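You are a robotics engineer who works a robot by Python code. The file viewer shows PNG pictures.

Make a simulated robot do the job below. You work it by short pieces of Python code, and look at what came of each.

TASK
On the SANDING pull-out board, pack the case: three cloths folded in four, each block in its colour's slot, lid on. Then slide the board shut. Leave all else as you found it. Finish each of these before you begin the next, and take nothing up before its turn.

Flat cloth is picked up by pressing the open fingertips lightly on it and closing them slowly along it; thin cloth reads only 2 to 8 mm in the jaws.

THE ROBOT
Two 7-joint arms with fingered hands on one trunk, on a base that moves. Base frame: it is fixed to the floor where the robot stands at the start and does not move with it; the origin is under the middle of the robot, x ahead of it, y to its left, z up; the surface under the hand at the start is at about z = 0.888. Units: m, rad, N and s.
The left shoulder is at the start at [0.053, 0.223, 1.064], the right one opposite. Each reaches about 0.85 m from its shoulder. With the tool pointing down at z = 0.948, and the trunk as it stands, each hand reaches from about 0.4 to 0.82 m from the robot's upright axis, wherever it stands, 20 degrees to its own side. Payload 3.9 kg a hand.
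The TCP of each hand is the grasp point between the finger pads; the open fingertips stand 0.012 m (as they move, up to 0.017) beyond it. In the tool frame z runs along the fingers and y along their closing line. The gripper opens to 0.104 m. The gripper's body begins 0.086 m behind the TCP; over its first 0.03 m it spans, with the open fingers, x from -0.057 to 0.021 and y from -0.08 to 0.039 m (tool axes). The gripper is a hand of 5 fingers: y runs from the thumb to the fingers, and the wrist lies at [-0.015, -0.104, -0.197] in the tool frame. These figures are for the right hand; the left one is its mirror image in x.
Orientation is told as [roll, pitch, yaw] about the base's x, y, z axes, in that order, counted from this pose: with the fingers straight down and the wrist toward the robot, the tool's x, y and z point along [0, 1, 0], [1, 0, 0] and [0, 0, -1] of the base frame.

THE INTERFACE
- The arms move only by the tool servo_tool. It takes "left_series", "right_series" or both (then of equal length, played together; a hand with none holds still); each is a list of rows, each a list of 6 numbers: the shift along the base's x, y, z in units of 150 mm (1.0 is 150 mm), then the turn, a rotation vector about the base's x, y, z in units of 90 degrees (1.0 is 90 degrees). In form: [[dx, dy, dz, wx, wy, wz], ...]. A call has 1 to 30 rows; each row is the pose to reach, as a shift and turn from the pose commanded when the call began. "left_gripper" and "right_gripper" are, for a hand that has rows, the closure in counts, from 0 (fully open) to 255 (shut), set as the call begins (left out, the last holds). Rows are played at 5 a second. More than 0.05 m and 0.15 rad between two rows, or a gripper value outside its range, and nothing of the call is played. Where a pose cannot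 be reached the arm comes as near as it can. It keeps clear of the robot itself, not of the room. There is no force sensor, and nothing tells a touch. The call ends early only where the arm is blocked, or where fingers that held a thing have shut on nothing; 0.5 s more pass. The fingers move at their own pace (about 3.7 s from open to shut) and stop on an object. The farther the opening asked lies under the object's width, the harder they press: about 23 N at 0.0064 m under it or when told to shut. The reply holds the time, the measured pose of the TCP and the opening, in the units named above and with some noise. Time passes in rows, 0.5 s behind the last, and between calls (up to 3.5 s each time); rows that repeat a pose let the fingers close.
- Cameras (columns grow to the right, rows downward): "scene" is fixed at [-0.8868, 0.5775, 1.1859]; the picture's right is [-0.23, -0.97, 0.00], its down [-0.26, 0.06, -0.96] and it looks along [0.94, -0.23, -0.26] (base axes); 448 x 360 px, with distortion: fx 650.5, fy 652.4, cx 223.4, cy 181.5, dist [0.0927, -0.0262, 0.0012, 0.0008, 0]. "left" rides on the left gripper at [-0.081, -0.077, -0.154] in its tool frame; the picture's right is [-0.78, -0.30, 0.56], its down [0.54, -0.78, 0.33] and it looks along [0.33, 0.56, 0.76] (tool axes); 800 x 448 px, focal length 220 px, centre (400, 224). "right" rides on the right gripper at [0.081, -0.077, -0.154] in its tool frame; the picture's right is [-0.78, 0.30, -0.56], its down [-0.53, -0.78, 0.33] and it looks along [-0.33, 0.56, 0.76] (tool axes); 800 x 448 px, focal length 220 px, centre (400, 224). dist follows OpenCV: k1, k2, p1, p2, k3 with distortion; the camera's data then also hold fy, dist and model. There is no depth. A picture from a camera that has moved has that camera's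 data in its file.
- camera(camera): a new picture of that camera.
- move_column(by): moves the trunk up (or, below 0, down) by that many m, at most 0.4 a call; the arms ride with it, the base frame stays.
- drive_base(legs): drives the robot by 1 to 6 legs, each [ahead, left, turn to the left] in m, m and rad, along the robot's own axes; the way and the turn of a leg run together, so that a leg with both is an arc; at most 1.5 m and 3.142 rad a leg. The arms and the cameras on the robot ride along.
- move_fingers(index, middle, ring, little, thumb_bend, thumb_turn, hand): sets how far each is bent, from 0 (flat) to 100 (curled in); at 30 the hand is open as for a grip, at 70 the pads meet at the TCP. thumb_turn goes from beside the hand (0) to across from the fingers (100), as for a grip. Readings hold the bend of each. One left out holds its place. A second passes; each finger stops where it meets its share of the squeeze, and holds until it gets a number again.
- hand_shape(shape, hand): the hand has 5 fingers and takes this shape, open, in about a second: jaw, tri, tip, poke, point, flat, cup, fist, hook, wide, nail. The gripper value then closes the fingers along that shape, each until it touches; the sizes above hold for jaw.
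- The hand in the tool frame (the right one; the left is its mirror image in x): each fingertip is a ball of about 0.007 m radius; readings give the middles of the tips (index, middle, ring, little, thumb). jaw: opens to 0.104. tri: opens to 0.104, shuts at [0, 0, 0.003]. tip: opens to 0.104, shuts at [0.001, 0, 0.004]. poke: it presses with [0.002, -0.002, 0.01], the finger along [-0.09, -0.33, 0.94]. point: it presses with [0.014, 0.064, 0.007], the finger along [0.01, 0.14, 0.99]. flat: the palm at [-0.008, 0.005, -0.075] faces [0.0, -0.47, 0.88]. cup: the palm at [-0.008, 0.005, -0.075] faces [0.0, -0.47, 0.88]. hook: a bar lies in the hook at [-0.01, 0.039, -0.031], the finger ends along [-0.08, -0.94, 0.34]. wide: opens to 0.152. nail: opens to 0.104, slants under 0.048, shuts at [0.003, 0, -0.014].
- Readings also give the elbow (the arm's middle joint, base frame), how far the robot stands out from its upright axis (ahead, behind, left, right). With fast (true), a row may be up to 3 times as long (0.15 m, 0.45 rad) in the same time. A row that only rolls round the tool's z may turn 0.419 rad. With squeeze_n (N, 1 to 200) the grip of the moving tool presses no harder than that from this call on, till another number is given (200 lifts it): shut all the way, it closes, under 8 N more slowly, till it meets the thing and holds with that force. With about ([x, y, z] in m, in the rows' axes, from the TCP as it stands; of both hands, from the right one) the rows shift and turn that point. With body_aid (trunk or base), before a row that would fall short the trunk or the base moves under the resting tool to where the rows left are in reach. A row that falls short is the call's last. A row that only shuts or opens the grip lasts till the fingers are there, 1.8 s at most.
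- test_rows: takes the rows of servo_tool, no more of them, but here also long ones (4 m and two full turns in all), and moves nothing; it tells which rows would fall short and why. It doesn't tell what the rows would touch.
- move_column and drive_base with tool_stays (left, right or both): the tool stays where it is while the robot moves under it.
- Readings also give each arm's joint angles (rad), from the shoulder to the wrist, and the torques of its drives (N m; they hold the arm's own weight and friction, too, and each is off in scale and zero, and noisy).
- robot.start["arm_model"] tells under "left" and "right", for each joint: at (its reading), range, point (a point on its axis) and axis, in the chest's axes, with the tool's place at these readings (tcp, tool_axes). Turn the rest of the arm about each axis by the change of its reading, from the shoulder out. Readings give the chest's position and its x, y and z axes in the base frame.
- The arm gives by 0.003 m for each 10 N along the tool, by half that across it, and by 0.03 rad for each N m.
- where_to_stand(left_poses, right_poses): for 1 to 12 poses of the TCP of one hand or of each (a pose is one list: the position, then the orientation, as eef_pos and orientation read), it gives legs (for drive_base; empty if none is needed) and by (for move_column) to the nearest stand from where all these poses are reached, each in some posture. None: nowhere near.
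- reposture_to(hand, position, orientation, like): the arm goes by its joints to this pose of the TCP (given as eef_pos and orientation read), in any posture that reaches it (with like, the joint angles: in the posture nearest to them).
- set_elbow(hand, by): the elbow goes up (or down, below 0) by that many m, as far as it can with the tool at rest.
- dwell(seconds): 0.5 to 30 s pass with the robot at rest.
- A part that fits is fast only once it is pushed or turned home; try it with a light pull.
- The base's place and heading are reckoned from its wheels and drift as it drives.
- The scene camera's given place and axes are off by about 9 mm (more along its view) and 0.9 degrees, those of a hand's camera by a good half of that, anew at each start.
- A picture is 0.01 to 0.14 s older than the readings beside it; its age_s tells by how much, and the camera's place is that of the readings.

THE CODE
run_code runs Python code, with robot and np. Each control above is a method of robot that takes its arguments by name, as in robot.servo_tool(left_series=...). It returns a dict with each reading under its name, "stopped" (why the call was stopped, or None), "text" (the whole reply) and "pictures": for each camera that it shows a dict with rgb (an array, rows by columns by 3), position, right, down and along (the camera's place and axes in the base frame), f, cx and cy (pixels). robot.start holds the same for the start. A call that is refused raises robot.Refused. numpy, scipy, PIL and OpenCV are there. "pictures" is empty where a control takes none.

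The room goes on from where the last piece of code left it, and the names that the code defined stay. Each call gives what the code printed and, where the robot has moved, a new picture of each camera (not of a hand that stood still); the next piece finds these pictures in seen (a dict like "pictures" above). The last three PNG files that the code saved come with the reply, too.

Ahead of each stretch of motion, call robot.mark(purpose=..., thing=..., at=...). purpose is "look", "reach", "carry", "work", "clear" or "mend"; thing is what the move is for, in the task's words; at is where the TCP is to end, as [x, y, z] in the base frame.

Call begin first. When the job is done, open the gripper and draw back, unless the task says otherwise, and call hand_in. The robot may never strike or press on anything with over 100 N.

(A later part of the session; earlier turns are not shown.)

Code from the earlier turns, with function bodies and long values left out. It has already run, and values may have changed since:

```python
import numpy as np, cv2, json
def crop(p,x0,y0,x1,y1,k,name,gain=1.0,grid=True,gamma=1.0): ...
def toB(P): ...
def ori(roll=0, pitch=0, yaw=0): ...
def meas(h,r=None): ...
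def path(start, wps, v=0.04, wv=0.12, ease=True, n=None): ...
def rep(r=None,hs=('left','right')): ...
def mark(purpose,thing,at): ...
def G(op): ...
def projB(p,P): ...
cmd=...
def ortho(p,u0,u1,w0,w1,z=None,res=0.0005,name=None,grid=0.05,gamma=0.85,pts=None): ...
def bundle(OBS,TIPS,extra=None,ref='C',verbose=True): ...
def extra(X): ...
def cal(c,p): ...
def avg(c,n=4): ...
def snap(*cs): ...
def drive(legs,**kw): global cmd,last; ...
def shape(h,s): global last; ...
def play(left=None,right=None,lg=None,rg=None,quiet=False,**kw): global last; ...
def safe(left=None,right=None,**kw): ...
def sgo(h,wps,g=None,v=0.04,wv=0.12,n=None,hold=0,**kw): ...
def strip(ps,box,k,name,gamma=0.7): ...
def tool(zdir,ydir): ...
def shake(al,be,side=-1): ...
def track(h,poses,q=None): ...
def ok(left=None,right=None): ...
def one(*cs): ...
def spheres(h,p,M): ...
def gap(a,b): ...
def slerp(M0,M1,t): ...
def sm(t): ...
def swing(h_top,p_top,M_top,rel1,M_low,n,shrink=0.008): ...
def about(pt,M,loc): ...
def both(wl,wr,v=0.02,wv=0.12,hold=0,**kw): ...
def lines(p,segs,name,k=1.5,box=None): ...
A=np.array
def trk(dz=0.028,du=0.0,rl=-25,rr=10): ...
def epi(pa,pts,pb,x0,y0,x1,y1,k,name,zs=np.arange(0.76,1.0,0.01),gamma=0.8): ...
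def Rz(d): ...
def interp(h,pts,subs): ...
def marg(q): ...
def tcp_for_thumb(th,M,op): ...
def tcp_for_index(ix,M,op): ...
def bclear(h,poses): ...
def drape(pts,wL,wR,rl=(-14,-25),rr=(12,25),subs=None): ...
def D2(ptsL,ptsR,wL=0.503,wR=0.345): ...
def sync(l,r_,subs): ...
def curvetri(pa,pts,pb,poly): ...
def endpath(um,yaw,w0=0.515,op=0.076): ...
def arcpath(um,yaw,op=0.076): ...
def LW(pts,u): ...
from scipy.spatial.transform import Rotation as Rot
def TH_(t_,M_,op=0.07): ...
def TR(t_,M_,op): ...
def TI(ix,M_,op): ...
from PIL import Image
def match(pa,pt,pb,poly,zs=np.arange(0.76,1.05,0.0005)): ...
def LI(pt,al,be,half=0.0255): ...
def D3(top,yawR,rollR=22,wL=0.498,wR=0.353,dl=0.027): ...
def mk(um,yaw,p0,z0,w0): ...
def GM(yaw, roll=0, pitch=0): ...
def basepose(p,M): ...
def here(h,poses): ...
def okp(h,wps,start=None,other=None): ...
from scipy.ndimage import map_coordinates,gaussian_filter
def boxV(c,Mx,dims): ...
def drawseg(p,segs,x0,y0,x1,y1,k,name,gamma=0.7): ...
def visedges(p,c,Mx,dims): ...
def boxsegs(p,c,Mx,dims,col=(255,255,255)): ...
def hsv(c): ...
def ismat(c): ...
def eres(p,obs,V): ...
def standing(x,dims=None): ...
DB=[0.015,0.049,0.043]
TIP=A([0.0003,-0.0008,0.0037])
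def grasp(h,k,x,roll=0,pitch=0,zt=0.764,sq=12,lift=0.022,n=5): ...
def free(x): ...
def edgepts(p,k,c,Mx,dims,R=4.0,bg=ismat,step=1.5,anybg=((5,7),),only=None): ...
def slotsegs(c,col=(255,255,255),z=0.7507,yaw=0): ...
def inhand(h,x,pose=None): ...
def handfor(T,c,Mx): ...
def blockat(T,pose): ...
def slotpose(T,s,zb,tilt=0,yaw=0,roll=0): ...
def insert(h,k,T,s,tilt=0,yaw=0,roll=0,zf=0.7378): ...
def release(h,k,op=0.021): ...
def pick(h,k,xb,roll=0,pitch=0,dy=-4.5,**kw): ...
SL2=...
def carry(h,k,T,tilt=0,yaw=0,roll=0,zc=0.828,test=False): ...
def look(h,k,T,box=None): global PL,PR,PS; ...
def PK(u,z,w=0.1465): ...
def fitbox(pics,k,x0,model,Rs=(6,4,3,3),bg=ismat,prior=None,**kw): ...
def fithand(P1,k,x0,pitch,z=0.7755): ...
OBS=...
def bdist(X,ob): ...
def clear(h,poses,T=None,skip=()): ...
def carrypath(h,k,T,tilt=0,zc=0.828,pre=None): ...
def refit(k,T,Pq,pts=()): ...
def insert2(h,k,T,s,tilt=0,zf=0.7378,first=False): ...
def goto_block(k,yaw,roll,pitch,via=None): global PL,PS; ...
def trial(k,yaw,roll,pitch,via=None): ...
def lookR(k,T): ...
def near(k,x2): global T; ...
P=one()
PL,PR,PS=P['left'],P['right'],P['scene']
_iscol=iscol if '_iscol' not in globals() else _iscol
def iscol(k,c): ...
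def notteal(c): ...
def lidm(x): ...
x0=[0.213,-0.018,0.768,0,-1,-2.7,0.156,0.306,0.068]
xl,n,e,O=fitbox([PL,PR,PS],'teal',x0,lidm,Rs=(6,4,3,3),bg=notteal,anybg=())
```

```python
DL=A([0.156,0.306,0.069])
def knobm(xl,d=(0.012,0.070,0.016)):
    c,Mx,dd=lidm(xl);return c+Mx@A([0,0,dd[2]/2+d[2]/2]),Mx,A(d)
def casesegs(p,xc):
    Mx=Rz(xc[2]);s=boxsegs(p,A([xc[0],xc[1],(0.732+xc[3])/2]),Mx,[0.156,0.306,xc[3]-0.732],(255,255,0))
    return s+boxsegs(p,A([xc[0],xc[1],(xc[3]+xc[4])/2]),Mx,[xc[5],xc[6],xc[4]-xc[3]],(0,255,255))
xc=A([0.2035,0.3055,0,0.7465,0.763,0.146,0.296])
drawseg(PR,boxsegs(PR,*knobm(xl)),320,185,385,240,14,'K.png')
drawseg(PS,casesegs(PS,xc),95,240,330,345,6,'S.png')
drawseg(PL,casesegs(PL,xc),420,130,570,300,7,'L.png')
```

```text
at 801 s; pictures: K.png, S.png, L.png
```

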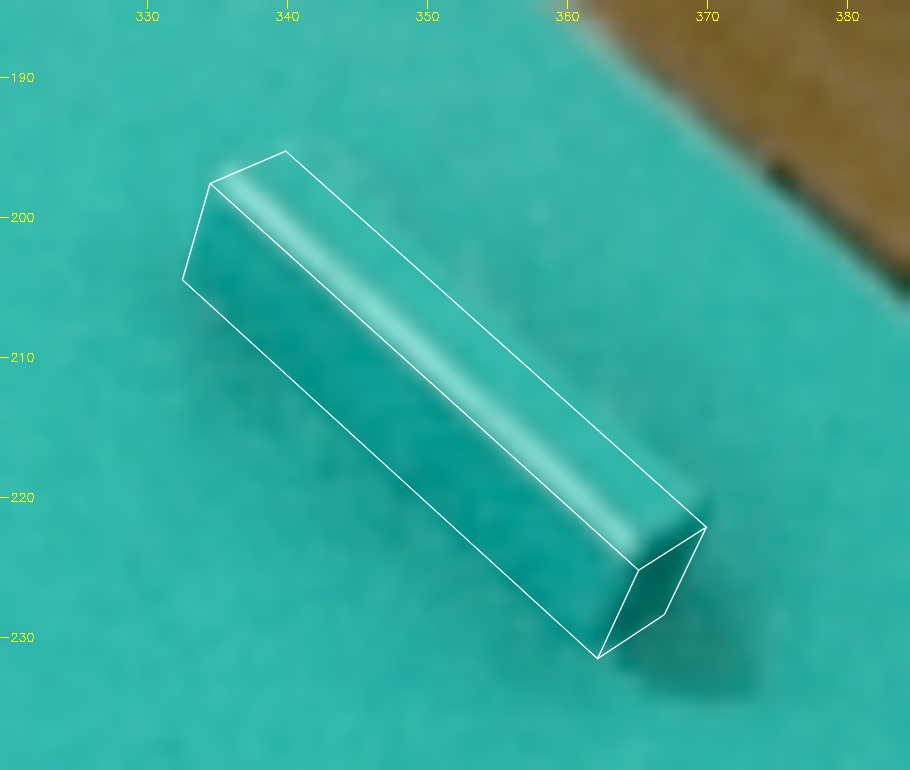

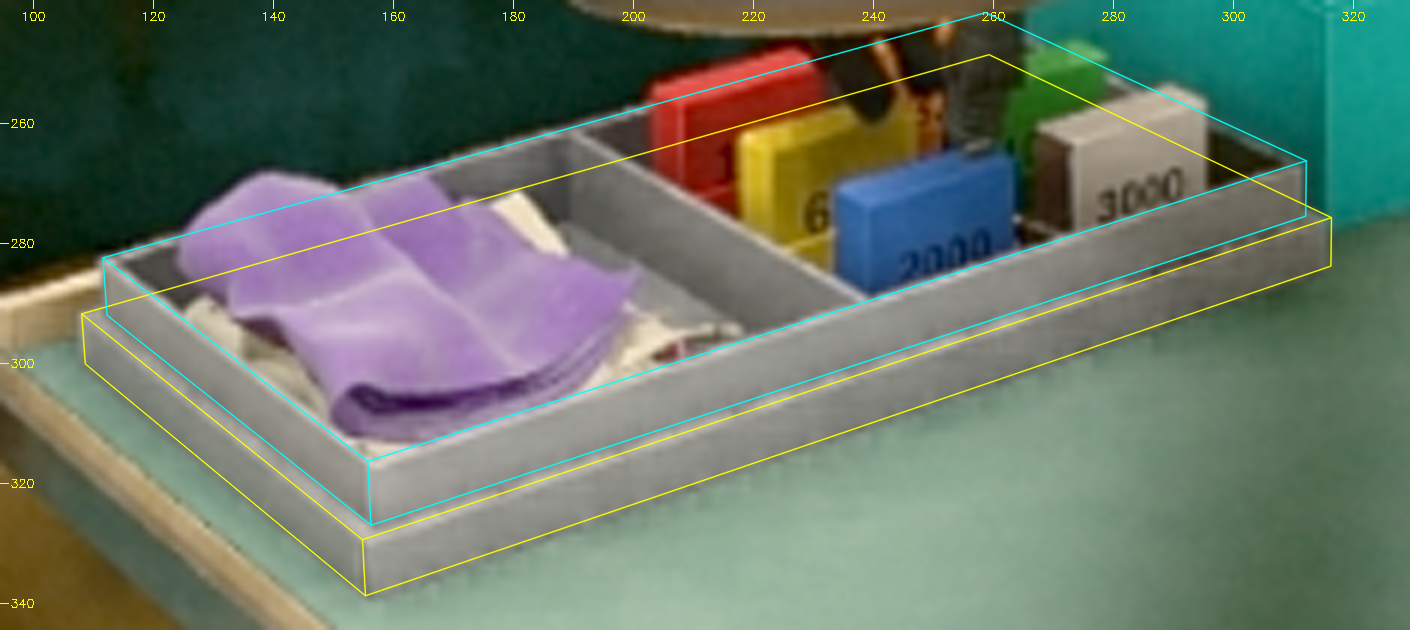

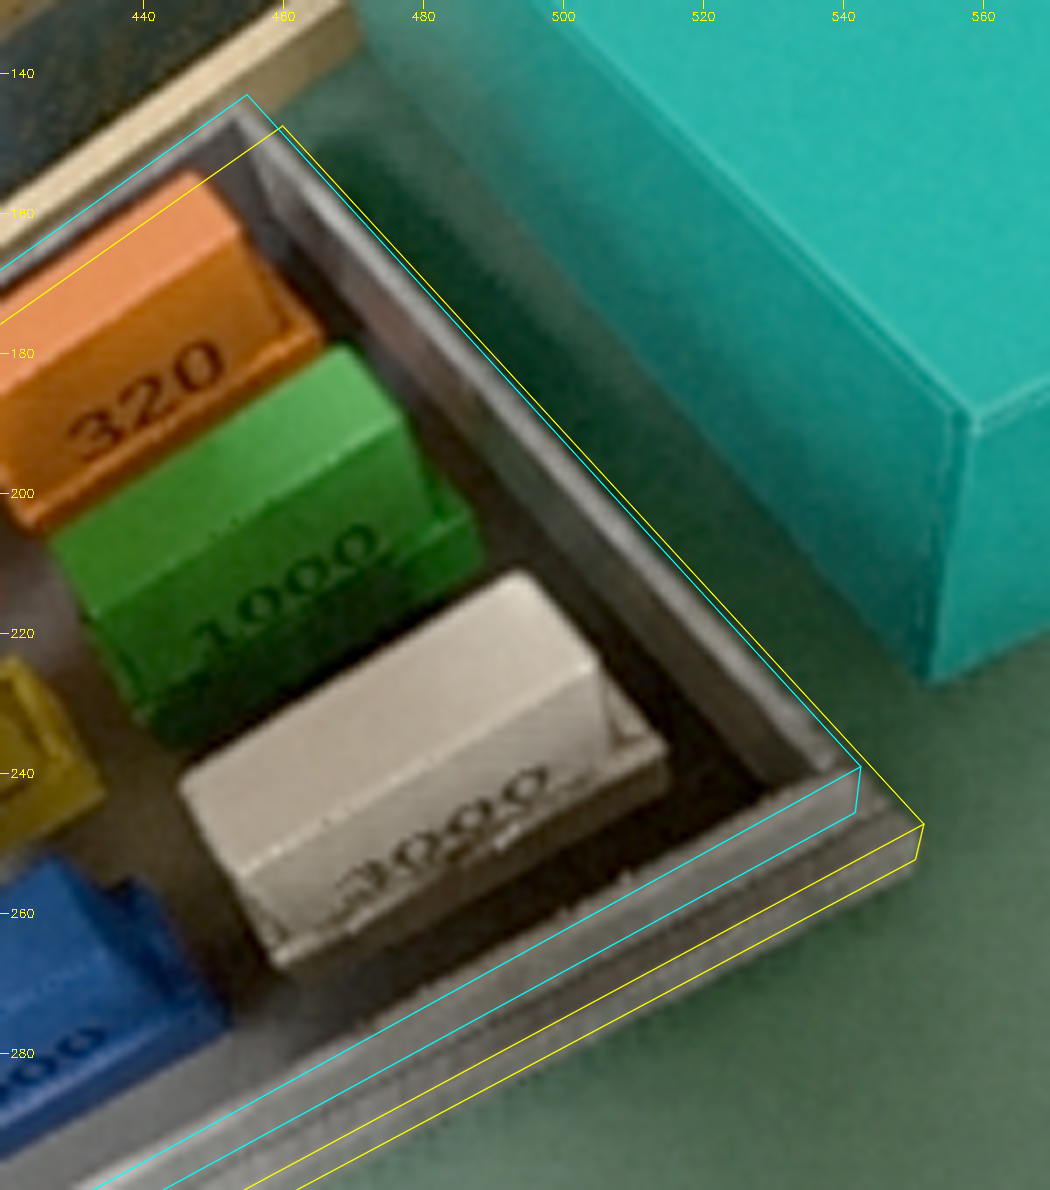

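```python
def casem(x): return A([x[0],x[1],0.739]),Rz(x[2]),A([x[3],x[4],0.014])
def fitcase(pics,x0=(0.2032,0.306,0,0.156,0.306),w=1000):
    x,n,e,O=fitbox(pics,'grey',x0,casem,Rs=(3.5,3,2.5),bg=ismat,anybg=(),prior=lambda x:A([(x[3]-0.156)*w,(x[4]-0.306)*w])*10,only=[(0,2),(2,6),(1,5),(0,4),(0,1),(6,7),(3,7)])
    print(np.round(x,4),n,e)
    for p,o in zip(pics,O):
        if not o: print({});continue
        res=eres(p,o,boxV(*casem(x)));print({ab:(sum((a,b)==ab for a,b,q in o),round(float(np.median([r for r,(a,b,q) in zip(res,o) if (a,b)==ab])),2)) for ab in sorted(set((a,b) for a,b,q in o))})
    return x
xk=fitcase([PL,PR,PS])
_=fitcase([PS]);_=fitcase([PL]);_=fitcase([PR])
```

```text
[ 0.2046  0.3071 -0.981   0.156   0.306 ] 416 0.85
{(0, 2): (166, -0.05), (1, 5): (84, -0.05), (3, 7): (2, 1.28)}
{(0, 2): (66, 0.79)}
{(0, 1): (3, 0.14), (0, 2): (58, -0.67), (2, 6): (35, -0.61), (6, 7): (2, 0.4)}
[0.1993 0.3082 0.6868 0.156  0.306 ] 141 0.38
{(0, 1): (3, -0.73), (0, 2): (97, -0.03), (1, 5): (1, 0.53), (2, 6): (37, 0.05), (6, 7): (3, -0.08)}
[ 0.2045  0.3071 -0.8755  0.156   0.306 ] 256 0.78
{(0, 2): (171, -0.04), (1, 5): (83, -0.08), (3, 7): (2, 1.35)}
[ 0.1179 -1.8482 -2.3823  0.156   0.306 ] 62 0.89
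{(0, 2): (62, -0.0)}
at 801 s; pictures: none, as the robot has not moved
```

```python
def ridge(p,a,b,z,n=24,R=0.006):
    # offset (m) of the brightest line from the segment a-b, across it, in the plane z
    a,b=A(a),A(b);d=(b-a)/np.linalg.norm(b-a);nn=A([-d[1],d[0]]);ts=np.arange(-R,R+1e-9,0.0001)
    g=p['rgb'].astype(float).min(2);out=[]
    for t0,t1 in((0.03,0.33),(0.35,0.65),(0.67,0.97)):
        pr=0
        for t in np.linspace(t0,t1,n):
            X=np.c_[a+(b-a)*t+ts[:,None]*nn,np.full(len(ts),z)];q=projB(p,X)
            pr=pr+map_coordinates(g,[q[:,1],q[:,0]],order=3,prefilter=False)
        out.append(pr/n)
    return ts,out
import matplotlib;matplotlib.use('Agg');import matplotlib.pyplot as plt
```

```text
Traceback (most recent call last):
  File "code400", line 12, in <module>
    import matplotlib;matplotlib.use('Agg');import matplotlib.pyplot as plt
    ^^^^^^^^^^^^^^^^^
ModuleNotFoundError: No module named 'matplotlib'
at 801 s; pictures: none, as the robot has not moved
```

```python
ims=[]
for p in (PL,PR,PS):
    im=ortho(p,0.115,0.295,0.14,0.47,z=0.763,res=0.0003,grid=0,gamma=0.7)
    f=lambda u,w:(int(round((0.47-w)/0.0003)),int(round((0.295-u)/0.0003)))
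    for u in(0.1302,0.2762):
        for w in(0.158,0.454): cv2.drawMarker(im,f(u,w),(255,255,0),cv2.MARKER_CROSS,60,1)
    ims.append(im)
for n_,im in zip('LRS',ims): Image.fromarray(im).save(n_+'.png')
```

```text
at 801 s; pictures: L.png, R.png, S.png
```

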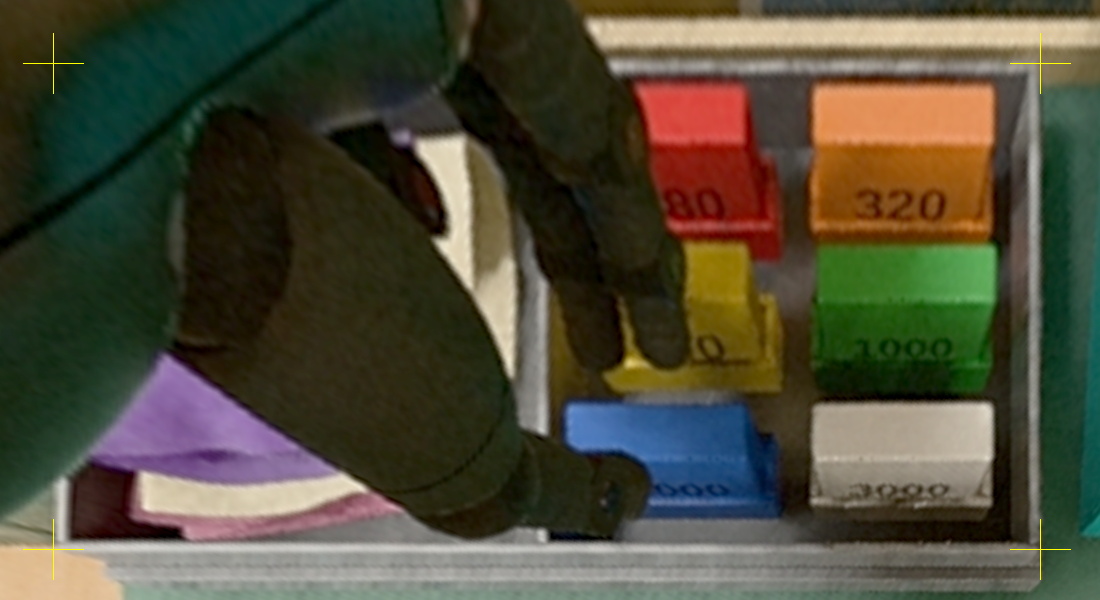

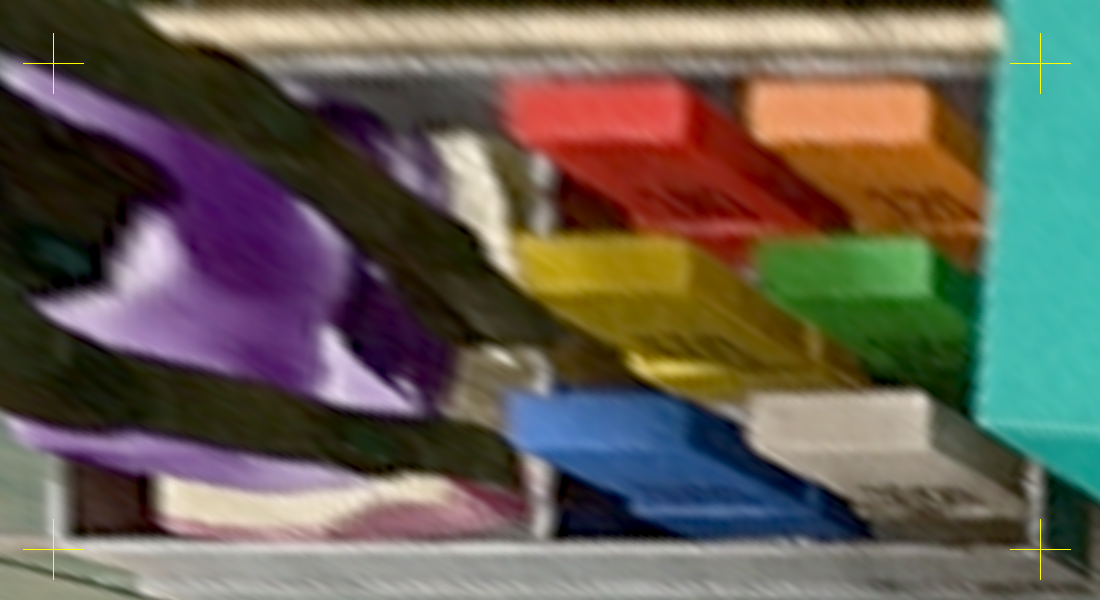

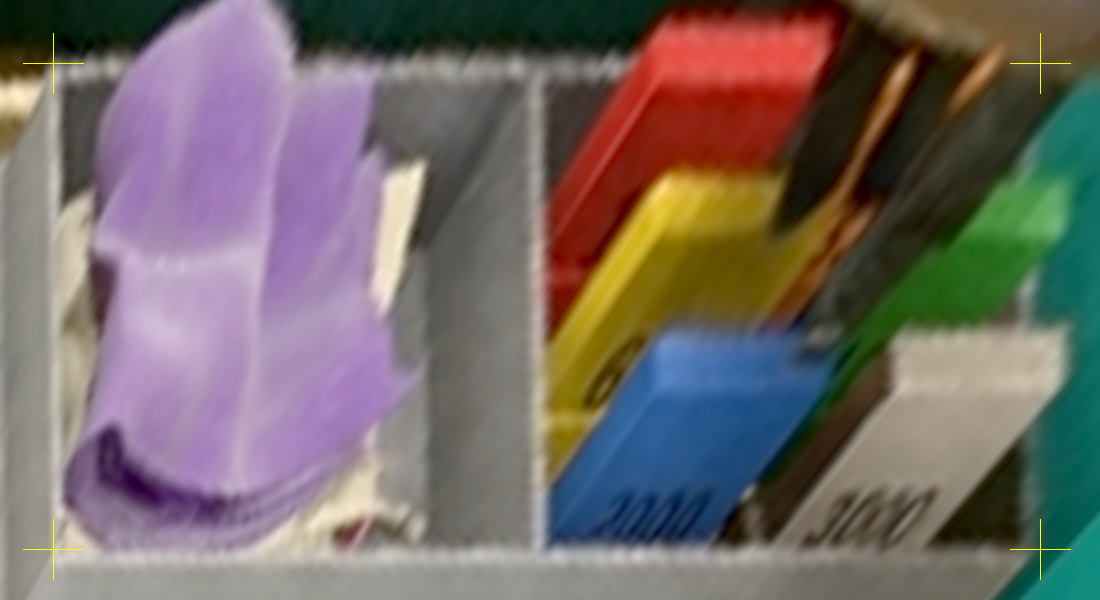

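```python
CC=A([0.2032,0.306]);D=0.07
Mk=GM(-3.5-2,-7,0);p0,M0=cmd['left']
wl=[(A([p0[0]-0.01,p0[1]-0.02,0.835]),slerp(M0,Mk,0.1)),(A([0.142,0.15,0.85]),slerp(M0,Mk,0.5)),(A([0.2124-D,-0.020,0.845]),Mk)]
Mr=ori(15,-18,28)
wr=[(A([0.0,-0.17,0.89]),slerp(cmd['right'][1],Mr,0.6)),(A([0.02-D,-0.15,0.83]),Mr)]
a=path(cmd['left'],wl,0.035,0.12);b=path(cmd['right'],wr,0.035,0.12,n=len(a)-2);b+=[b[-1]]*2
print(len(a),min(gap(x,y) for x,y in zip(a,b)),clear('left',a[1:]),clear('right',b))
print(ok(left=a,right=b))
print(toB(b[-1][0]) if 0 else b[-1][0]+Mr@A([0.081,-0.077,-0.154]))
```

```text
10 0.1170296863710609 {} {}
OK
[-0.179  -0.1751  0.9676]
at 801 s; pictures: scene
```

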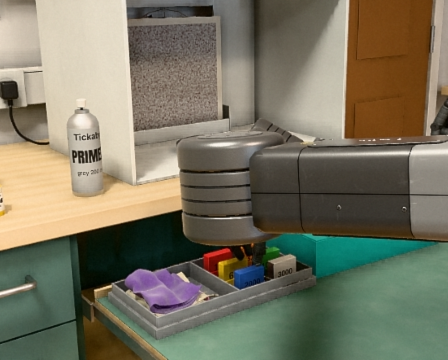

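```python
Mk2=GM(-2,-7,0)
c=path(a[-1],[(A([0.2124-D,-0.020,0.812]),Mk),(A([0.19-D,-0.020,0.85]),Mk),(A([0.18-D,-0.01,0.888]),Mk),(A([0.18-D,0.306,0.888]),Mk2),(A([0.2032-D,0.306,0.888]),Mk2),(A([0.2032-D,0.306,0.82]),Mk2)],0.04,0.12)
print(len(a+c),ok(left=a+c,right=b))
```

```text
25 OK
at 801 s; pictures: scene
```

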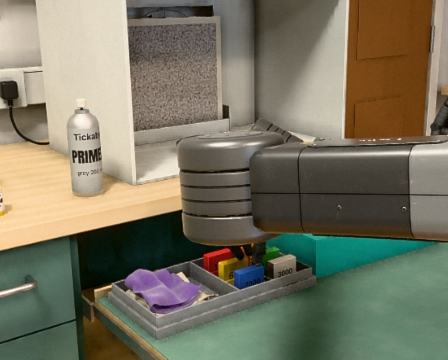

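```python
mark('reach','lid',[0.2124,-0.020,0.812])
r=safe(left=a,right=b,lg=G(0.036))
r=drive([[D,0,0]]);rep()
P=one();PL,PR,PS=P['left'],P['right'],P['scene']
```

```text
t 803.1 stopped: None
  left [ 0.1412 -0.0199  0.8452] [-6.8  0.  -5.2] open 0.0338 err [-1.2  0.1  0.2] elbow [-0.134  0.279  1.052] 
     q [1.672, -0.208, -1.585, 0.813, 1.037, -1.091, 1.112] tq [27.58, -0.54, 6.01, 0.67, -0.51, 0.4, 0.05]
  right [-0.0496 -0.1503  0.8308] [ 15.3 -18.3  27.4] open 0.0248 err [ 0.4 -0.3  0.8] elbow [-0.426 -0.405  1.052] 
     q [0.942, 1.534, -1.082, 2.039, 1.918, -0.387, -0.291] tq [5.62, 6.14, 4.5, 1.33, 0.4, 0.74, -0.17]
base [-0.4329  0.1455  0.    ] 0.349 None
t 804.8 stopped: None
  left [ 0.2092 -0.0204  0.8459] [-7.1  0.  -5.6] open 0.0338 err [0. 0. 0.] elbow [-0.065  0.28   1.052] 
     q [1.672, -0.202, -1.581, 0.824, 1.038, -1.087, 1.108] tq [28.2, -0.62, 6.08, -0.06, -0.46, 0.36, -0.08]
  right [ 0.0191 -0.1515  0.8311] [ 15.3 -18.4  27.4] open 0.0248 err [0. 0. 0.] elbow [-0.357 -0.406  1.053] 
     q [0.942, 1.536, -1.082, 2.037, 1.925, -0.386, -0.298] tq [4.92, 6.45, 4.04, 1.34, 0.3, 0.87, -0.18]
at 805 s; pictures: scene, right, left
```

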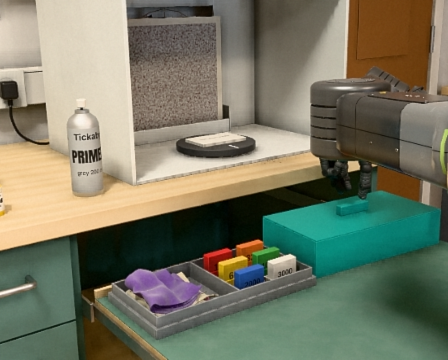

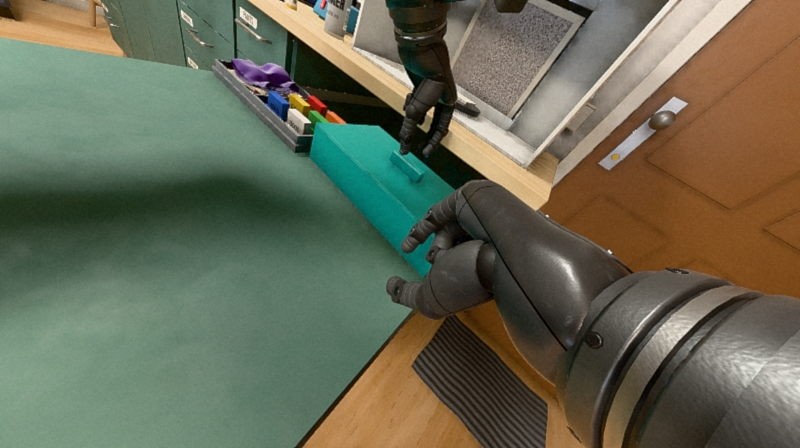

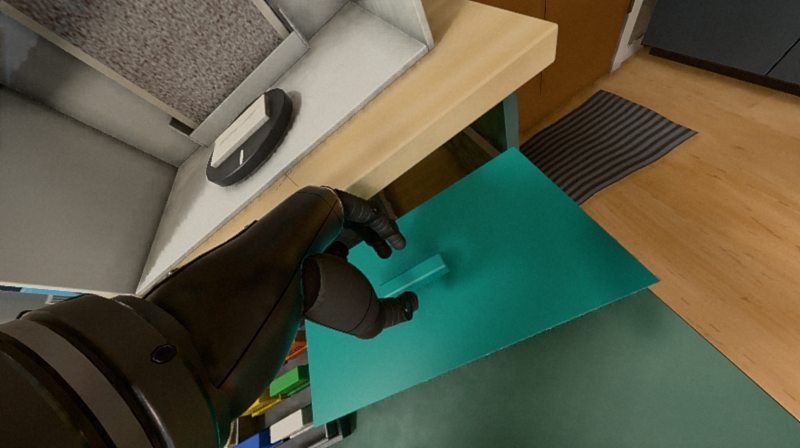

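```python
def lid6(x): return A(x[:3]),Rot.from_euler('xyz',x[3:6],degrees=True).as_matrix(),DL
def fitlid(pics,x0,prior=None,Rs=(6,4,3,3),show=True):
    x,n,e,O=fitbox(pics,'teal',x0,lid6,Rs=Rs,bg=notteal,anybg=(),prior=prior)
    print(np.round(x,4),n,e)
    if show:
      for p,o in zip(pics,O):
        if not o: print('   {}');continue
        res=eres(p,o,boxV(*lid6(x)));print('  ',{ab:(sum((a,b)==ab for a,b,q in o),round(float(np.median([r for r,(a,b,q) in zip(res,o) if (a,b)==ab])),2)) for ab in sorted(set((a,b) for a,b,q in o))})
    return x
flat=lambda x:A([(x[2]-0.7665)/0.00002,x[3]/0.002,x[4]/0.002])
for pics in ([PL],[PR],[PS]): fitlid(pics,xl[:6],flat)
xl2=fitlid([PL,PR],xl[:6])
drawseg(PL,boxsegs(PL,*knobm(np.r_[xl2,DL]))+boxsegs(PL,*lid6(xl2)),340,210,480,330,8,'L.png',gamma=0.7)
```

```text
[ 0.2121 -0.0189  0.7665 -0.     -0.0001 -3.4997] 383 0.29
   {(1, 3): (149, -0.09), (1, 5): (128, -0.01), (5, 7): (106, 0.21)}
[ 0.2122 -0.0201  0.7665 -0.     -0.     -3.7767] 170 0.34
   {(0, 2): (105, -0.08), (0, 4): (7, -0.25), (2, 3): (20, 0.08), (3, 7): (3, 0.18), (5, 7): (35, 0.58)}
[ 0.2134 -0.0157  0.7665  0.     -0.     -2.4792] 154 0.29
   {(0, 1): (19, -0.31), (0, 2): (82, -0.06), (1, 5): (1, -0.91), (5, 7): (37, 0.13), (6, 7): (15, 0.53)}
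[ 0.2123 -0.0191  0.7666  0.2592 -0.6493 -3.4128] 549 0.26
   {(1, 3): (149, -0.04), (1, 5): (129, -0.01), (5, 7): (104, -0.08)}
   {(0, 2): (105, 0.05), (0, 4): (7, 0.12), (2, 3): (19, 0.68), (3, 7): (3, 0.3), (5, 7): (33, 0.2)}
at 805 s; pictures: L.png
```

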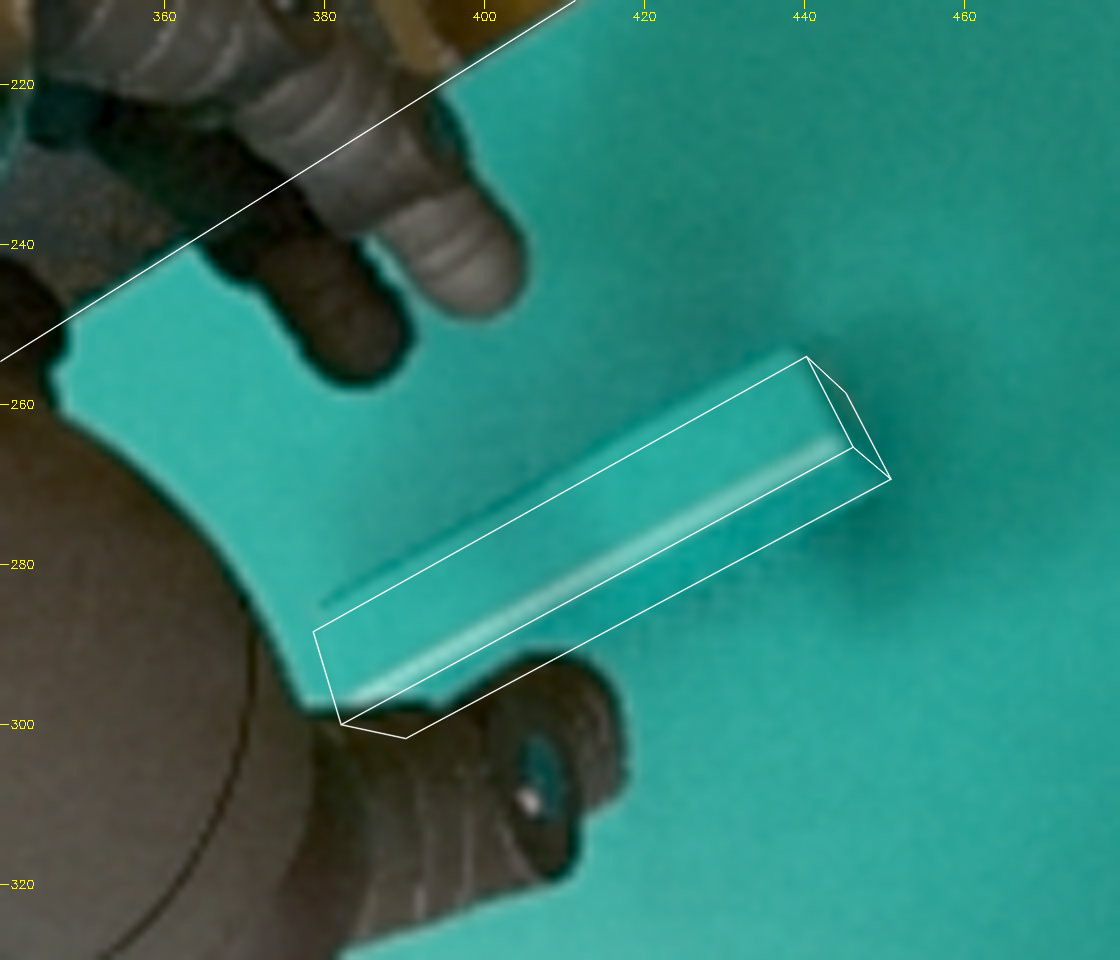

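```python
p=A([0.2128,-0.019,0.8112])-Mk@TIP
mark('reach','lid',p)
safe(left=interp('left',[(p+A([0,0,0.014]),Mk),(p,Mk)],[2,2]),lg=G(0.028),quiet=True)
r=safe(left=[(p,Mk)]*3,lg=255,squeeze_n=25)
print(r['left_fingertips'])
mark('carry','lid',[0.2032,0.306,0.83])
r=safe(left=interp('left',[(p+A([-0.002,0,0.008]),Mk),(p+A([-0.012,0,0.025]),Mk)],[2,2]))
print(r['left_fingertips'])
P=one();PL,PR,PS=P['left'],P['right'],P['scene']
x0=xl2+A([-0.012,0,0.025,0,0,0])
xl3=fitlid([PL,PR],x0,Rs=(8,6,4,3,3))
drawseg(PR,boxsegs(PR,*lid6(xl3)),280,90,480,290,5,'R.png')
drawseg(PS,boxsegs(PS,*lid6(xl3)),250,160,448,290,5,'S.png')
```

```text
t 808.2 stopped: None
  left [ 0.2145 -0.0191  0.8143] [-7.1  0.  -5.6] open 0.0078 err [ 0.9 -0.1 -0.6] elbow [-0.068  0.275  1.034] 
     q [1.614, -0.218, -1.595, 0.771, 1.005, -1.035, 1.098] tq [28.61, -1.93, 6.08, 0.46, -0.32, 0.2, -0.05]
[[-0.0108, 0.0078, 0.004], [0.0131, 0.0072, 0.0029], [0.0252, -0.0068, -0.0627], [0.036, -0.0067, -0.0684], [-0.0003, -0.0177, 0.0023]]
t 809.4 stopped: None
  left [ 0.2017 -0.0189  0.8395] [-7.1 -0.1 -5.6] open 0.0078 err [ 0.1  0.1 -0.4] elbow [-0.064  0.288  1.046] 
     q [1.655, -0.178, -1.574, 0.887, 1.0, -1.105, 1.147] tq [30.14, -0.67, 7.62, 0.74, -0.61, 0.41, 0.06]
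[[-0.0095, 0.0083, 0.0042], [0.0131, 0.0072, 0.0029], [0.0249, -0.004, -0.0662], [0.0374, -0.0061, -0.0701], [-0.0003, -0.0177, 0.0023]]
[ 0.1997 -0.0182  0.7906  0.5735 -0.4993 -2.6776] 593 0.29
   {(1, 3): (190, 0.0), (1, 5): (153, -0.0), (3, 7): (5, 0.54), (5, 7): (111, -0.0)}
   {(0, 2): (103, 0.02), (0, 4): (3, 0.41), (2, 3): (20, 0.5), (5, 7): (8, 0.65)}
at 809 s; pictures: scene, left, R.png, S.png
```

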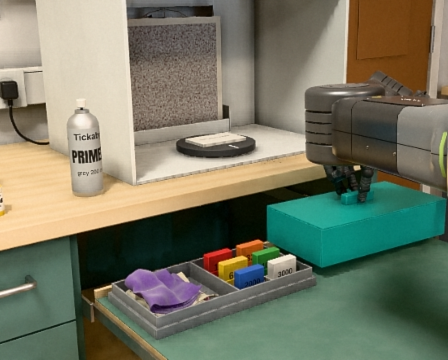

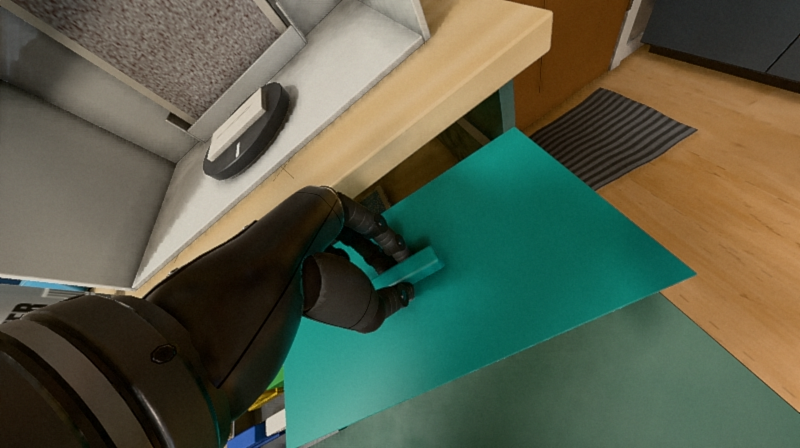

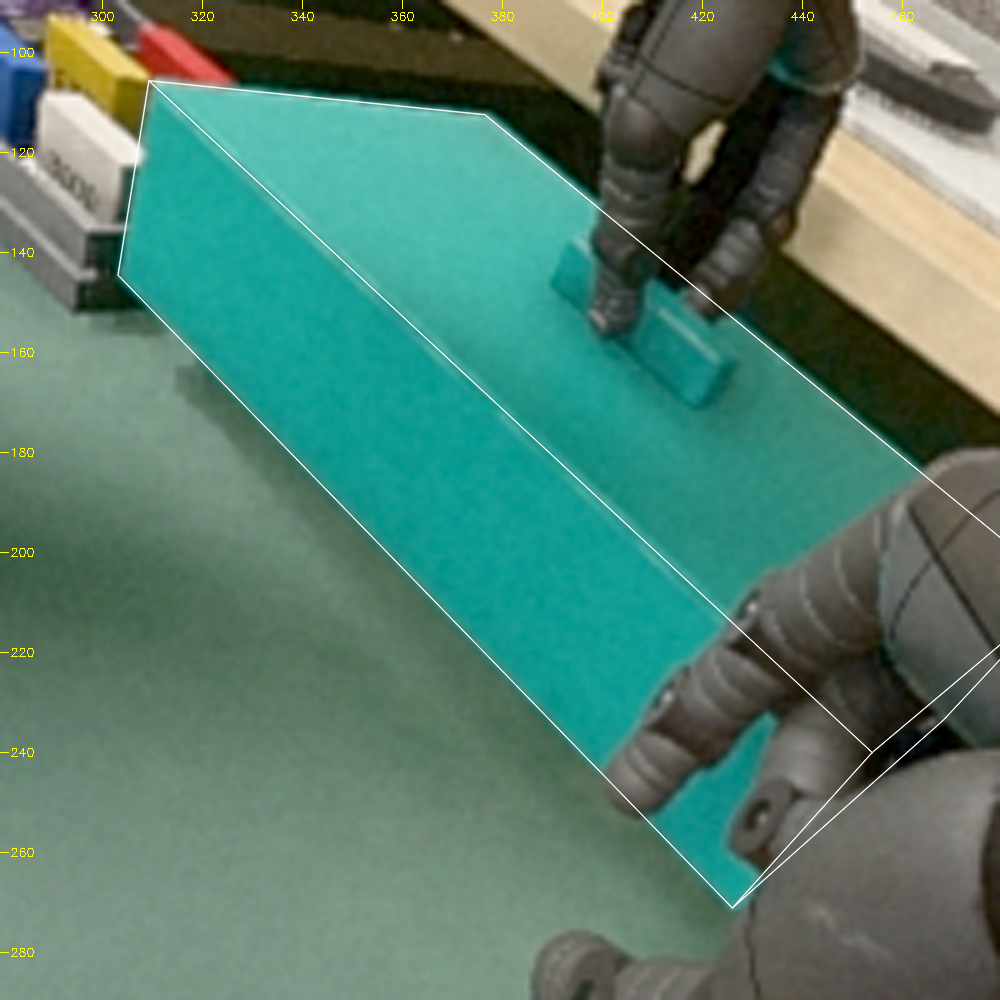

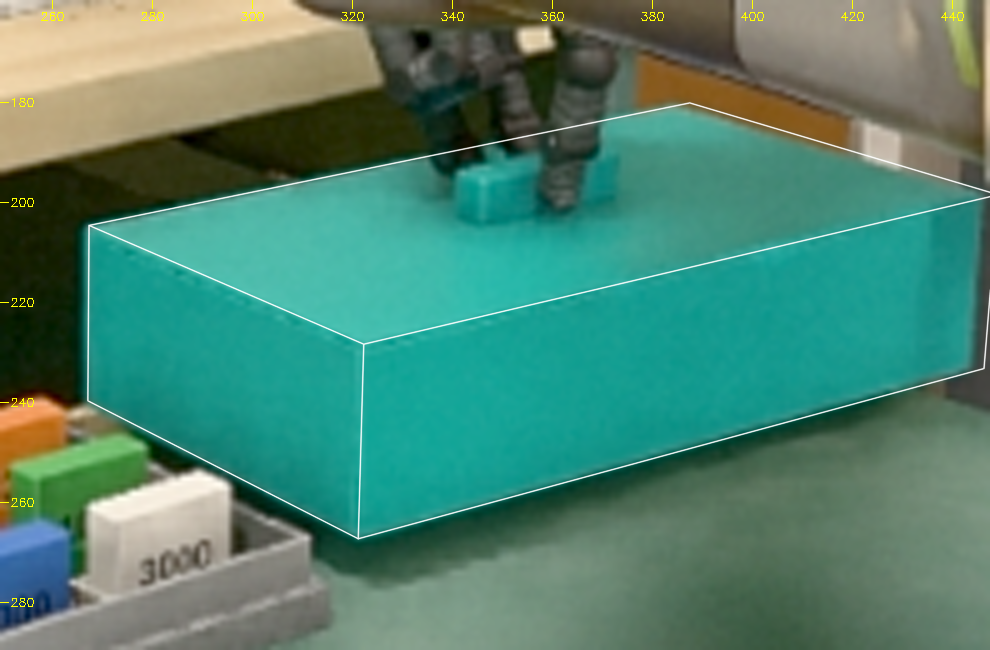

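```python
def inlid(x,pose=None):
    p,M=pose or meas('left');c,Mx,_=lid6(x);return M.T@(c-p),M.T@Mx
def lidat(T,pose): return pose[0]+pose[1]@T[0],pose[1]@T[1],DL
def lidx(T,pose=None):
    c,Mx,_=lidat(T,pose or meas('left'));return np.r_[c,Rot.from_matrix(Mx).as_euler('xyz',degrees=True)]
def lidpose(T,u,w,zb,yaw=0,roll=0,pitch=0):
    Mx=Rot.from_euler('xyz',[roll,pitch,yaw],degrees=True).as_matrix()
    return handfor(T,A([u,w,zb])+Mx@A([0,0,DL[2]/2]),Mx)
TL=inlid(xl3)
wps=[lidpose(TL,0.185,-0.02,0.782,-2),lidpose(TL,0.182,-0.005,0.806,-1),lidpose(TL,0.182,0.06,0.812,0),lidpose(TL,0.182,0.28,0.812),lidpose(TL,0.195,0.309,0.81),lidpose(TL,0.2032,0.309,0.801)]
ps=path(cmd['left'],wps,0.024,0.1);ps+=[ps[-1]]
print(len(ps),ok(left=ps))
for q in ps[:7]+ps[-5:]:
    V=boxV(*lidat(TL,q));print(np.round(V.min(0),3),np.round(V.max(0),3))
print(clear('left',ps,skip=('lid','knob')))
```

```text
19 OK
[ 0.109 -0.175  0.766] [0.278 0.137 0.838]
[ 0.102 -0.172  0.787] [0.267 0.139 0.856]
[ 0.101 -0.159  0.806] [0.263 0.15  0.875]
[ 0.102 -0.136  0.808] [0.262 0.172 0.877]
[ 0.103 -0.113  0.81 ] [0.261 0.194 0.879]
[ 0.104 -0.09   0.812] [0.26  0.216 0.881]
[ 0.104 -0.067  0.812] [0.26  0.239 0.881]
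[0.104 0.115 0.812] [0.26  0.421 0.881]
[0.108 0.137 0.811] [0.264 0.443 0.88 ]
[0.118 0.156 0.809] [0.274 0.462 0.878]
[0.125 0.156 0.801] [0.281 0.462 0.87 ]
[0.125 0.156 0.801] [0.281 0.462 0.87 ]
{}
at 809 s; pictures: scene
```

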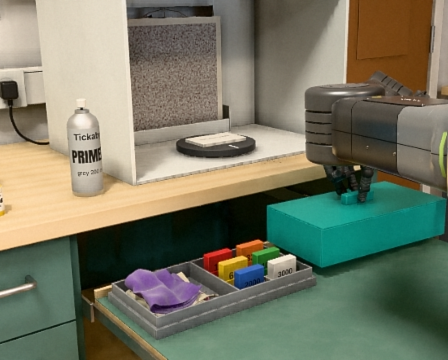

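```python
mark('carry','lid',ps[-1][0])
r=safe(left=ps);print(r['left_fingertips'])
P=one();PL,PR,PS=P['left'],P['right'],P['scene']
x0=lidx(TL);print(np.round(x0,4))
xl4=fitlid([PL,PR],x0,Rs=(10,6,4,3,3))
xc=A([0.2032,0.306,0,0.7465,0.763,0.1475,0.296])
drawseg(PR,boxsegs(PR,*lid6(xl4))+casesegs(PR,xc),195,0,385,165,6,'R.png')
drawseg(PS,boxsegs(PS,*lid6(xl4))+casesegs(PS,xc),90,180,330,345,5,'S.png')
```

```text
t 813.8 stopped: None
  left [0.206  0.3096 0.8843] [-7.4  0.2 -3. ] open 0.0067 err [ 0.4  0.7 -0.1] elbow [-0.118  0.563  1.065] 
     q [1.71, 0.705, -1.517, 1.522, 1.168, -1.087, 0.899] tq [27.38, -0.75, 10.59, -0.06, -0.35, 0.63, -0.04]
[[-0.0066, 0.0071, 0.004], [0.0081, 0.0087, 0.0039], [0.0249, -0.004, -0.0662], [0.0374, -0.0061, -0.0701], [0.0027, -0.0174, 0.0017]]
[ 0.2038  0.31    0.8354  0.3021 -0.1985 -0.0402]
[ 0.2008  0.3132  0.835   2.0624  3.4807 -4.2696] 604 0.34
   {(1, 3): (192, 0.01), (1, 5): (157, -0.03), (5, 7): (95, 0.08)}
   {(0, 2): (72, 0.17), (0, 4): (44, 0.2), (2, 3): (16, 0.11), (4, 5): (19, 0.8), (5, 7): (9, 0.05)}
at 814 s; pictures: scene, left, R.png, S.png
```

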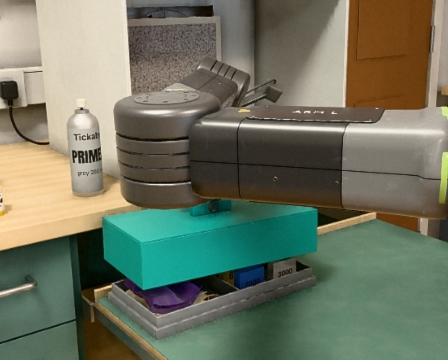

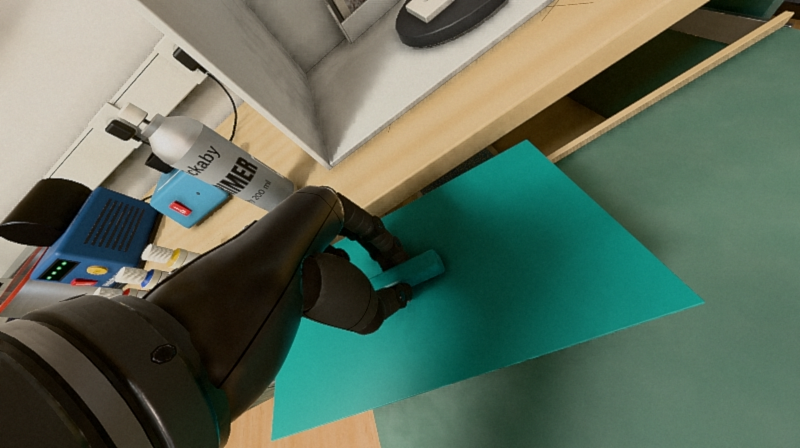

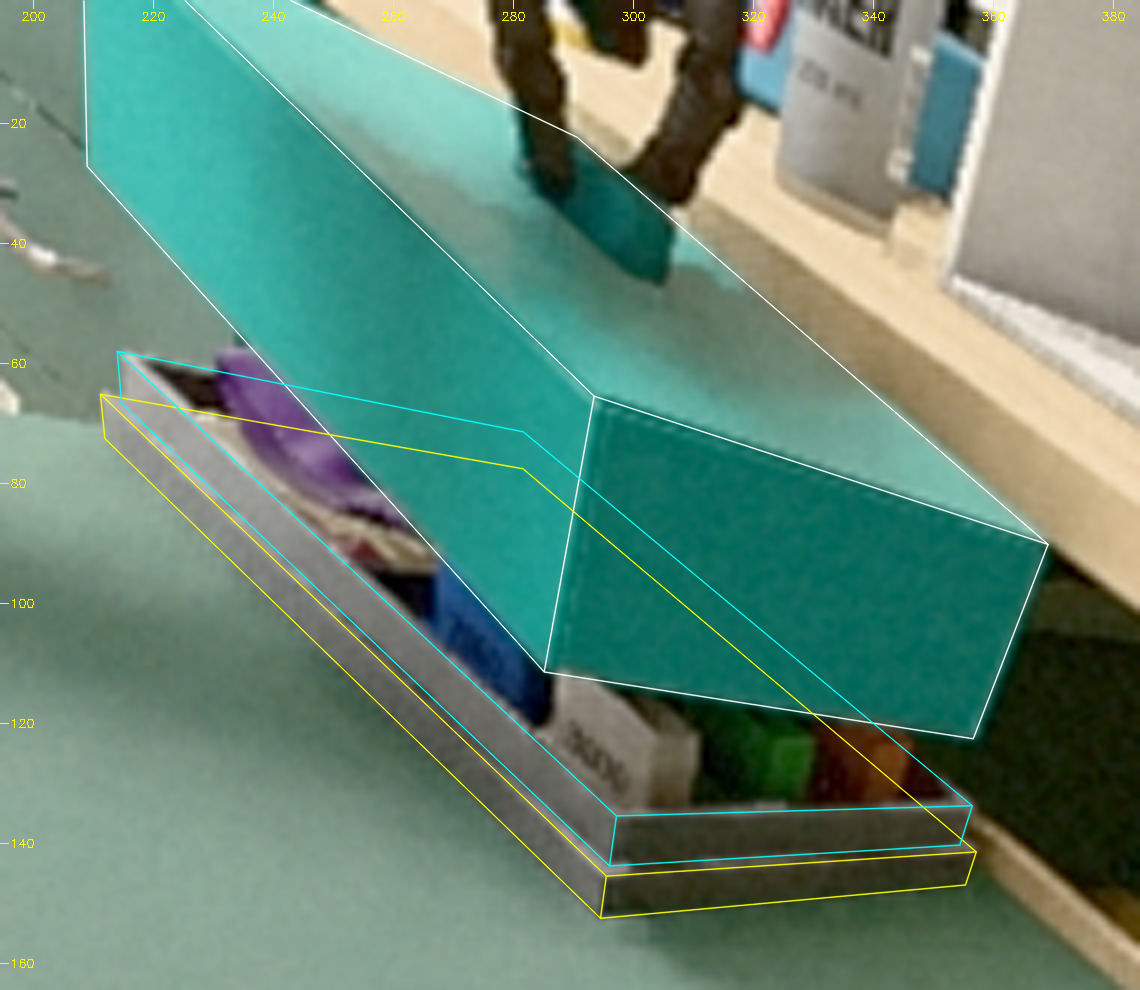

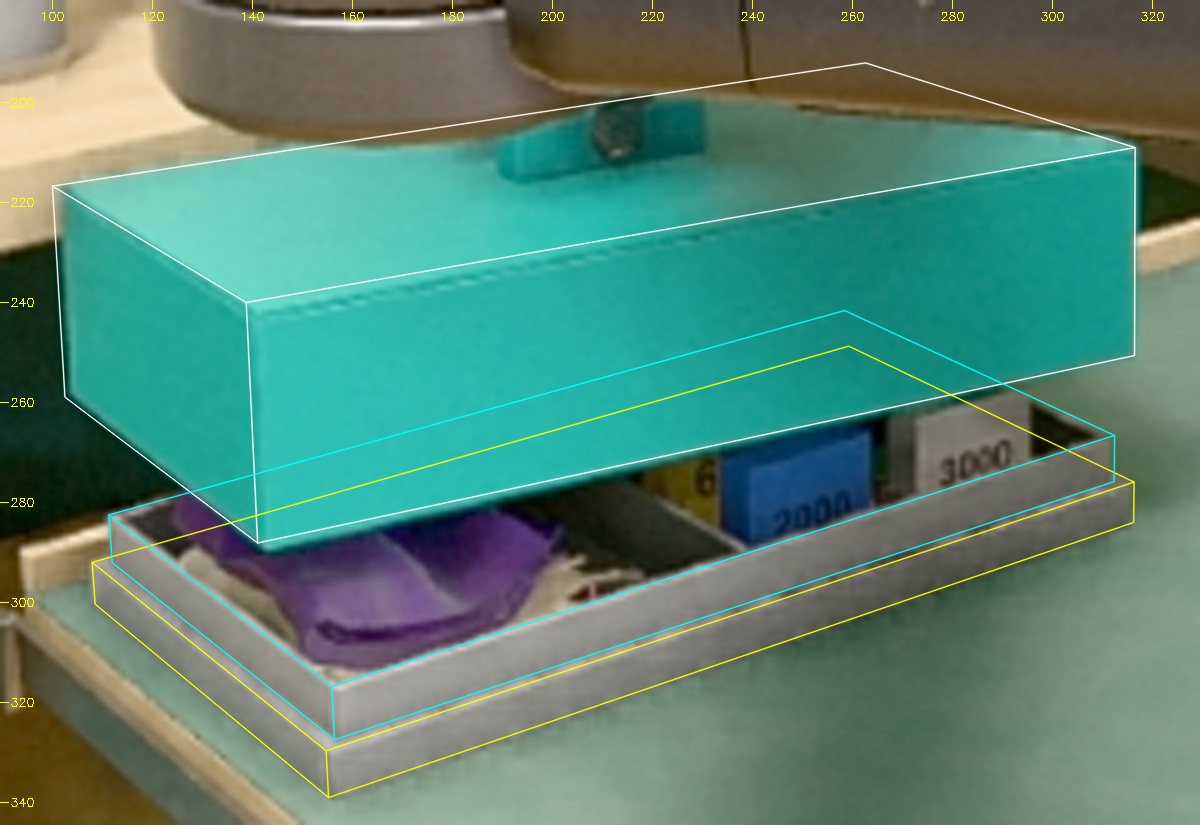

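```python
def show(pics,O,V):
    for p,o in zip(pics,O):
        if not o: print('   {}');continue
        res=eres(p,o,V);print('  ',{ab:(sum((a,b)==ab for a,b,q in o),round(float(np.median([r for r,(a,b,q) in zip(res,o) if (a,b)==ab])),2)) for ab in sorted(set((a,b) for a,b,q in o))})
x9,n,e,O=fitbox([PL,PR,PS],'teal',np.r_[xl4,DL],lidm,Rs=(5,4,3,3),bg=notteal,anybg=())
print(np.round(x9,4),n,e);show([PL,PR,PS],O,boxV(*lidm(x9)))
print(np.round(boxV(*lidm(x9)),4))
drawseg(PS,boxsegs(PS,*lidm(x9))+casesegs(PS,xc),90,180,330,345,5,'S.png')
drawseg(PL,boxsegs(PL,*lidm(x9)),250,120,720,448,2,'L.png')
crop(PL,340,220,470,330,9,'K.png',gamma=0.55)
```

```text
[ 0.2009  0.312   0.8338  1.6975  3.5142 -4.2487  0.1566  0.3041  0.0693] 797 0.4
   {(1, 3): (192, 0.05), (1, 5): (158, -0.01), (3, 7): (18, -0.7), (5, 7): (96, -0.01)}
   {(0, 2): (45, 0.63), (0, 4): (44, -0.1), (2, 3): (17, -0.22), (4, 5): (19, 0.49), (5, 7): (9, 1.09)}
   {(0, 1): (24, 0.11), (0, 2): (115, -0.15), (1, 5): (2, 0.2), (2, 6): (28, 0.33), (5, 7): (8, -0.8), (6, 7): (22, 0.08)}
[[0.1093 0.1674 0.7995]
 [0.1134 0.1651 0.8687]
 [0.1324 0.4705 0.8085]
 [0.1365 0.4681 0.8776]
 [0.2652 0.1559 0.7899]
 [0.2693 0.1535 0.8591]
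 [0.2883 0.4589 0.7989]
 [0.2924 0.4566 0.868 ]]
at 814 s; pictures: S.png, L.png, K.png
```

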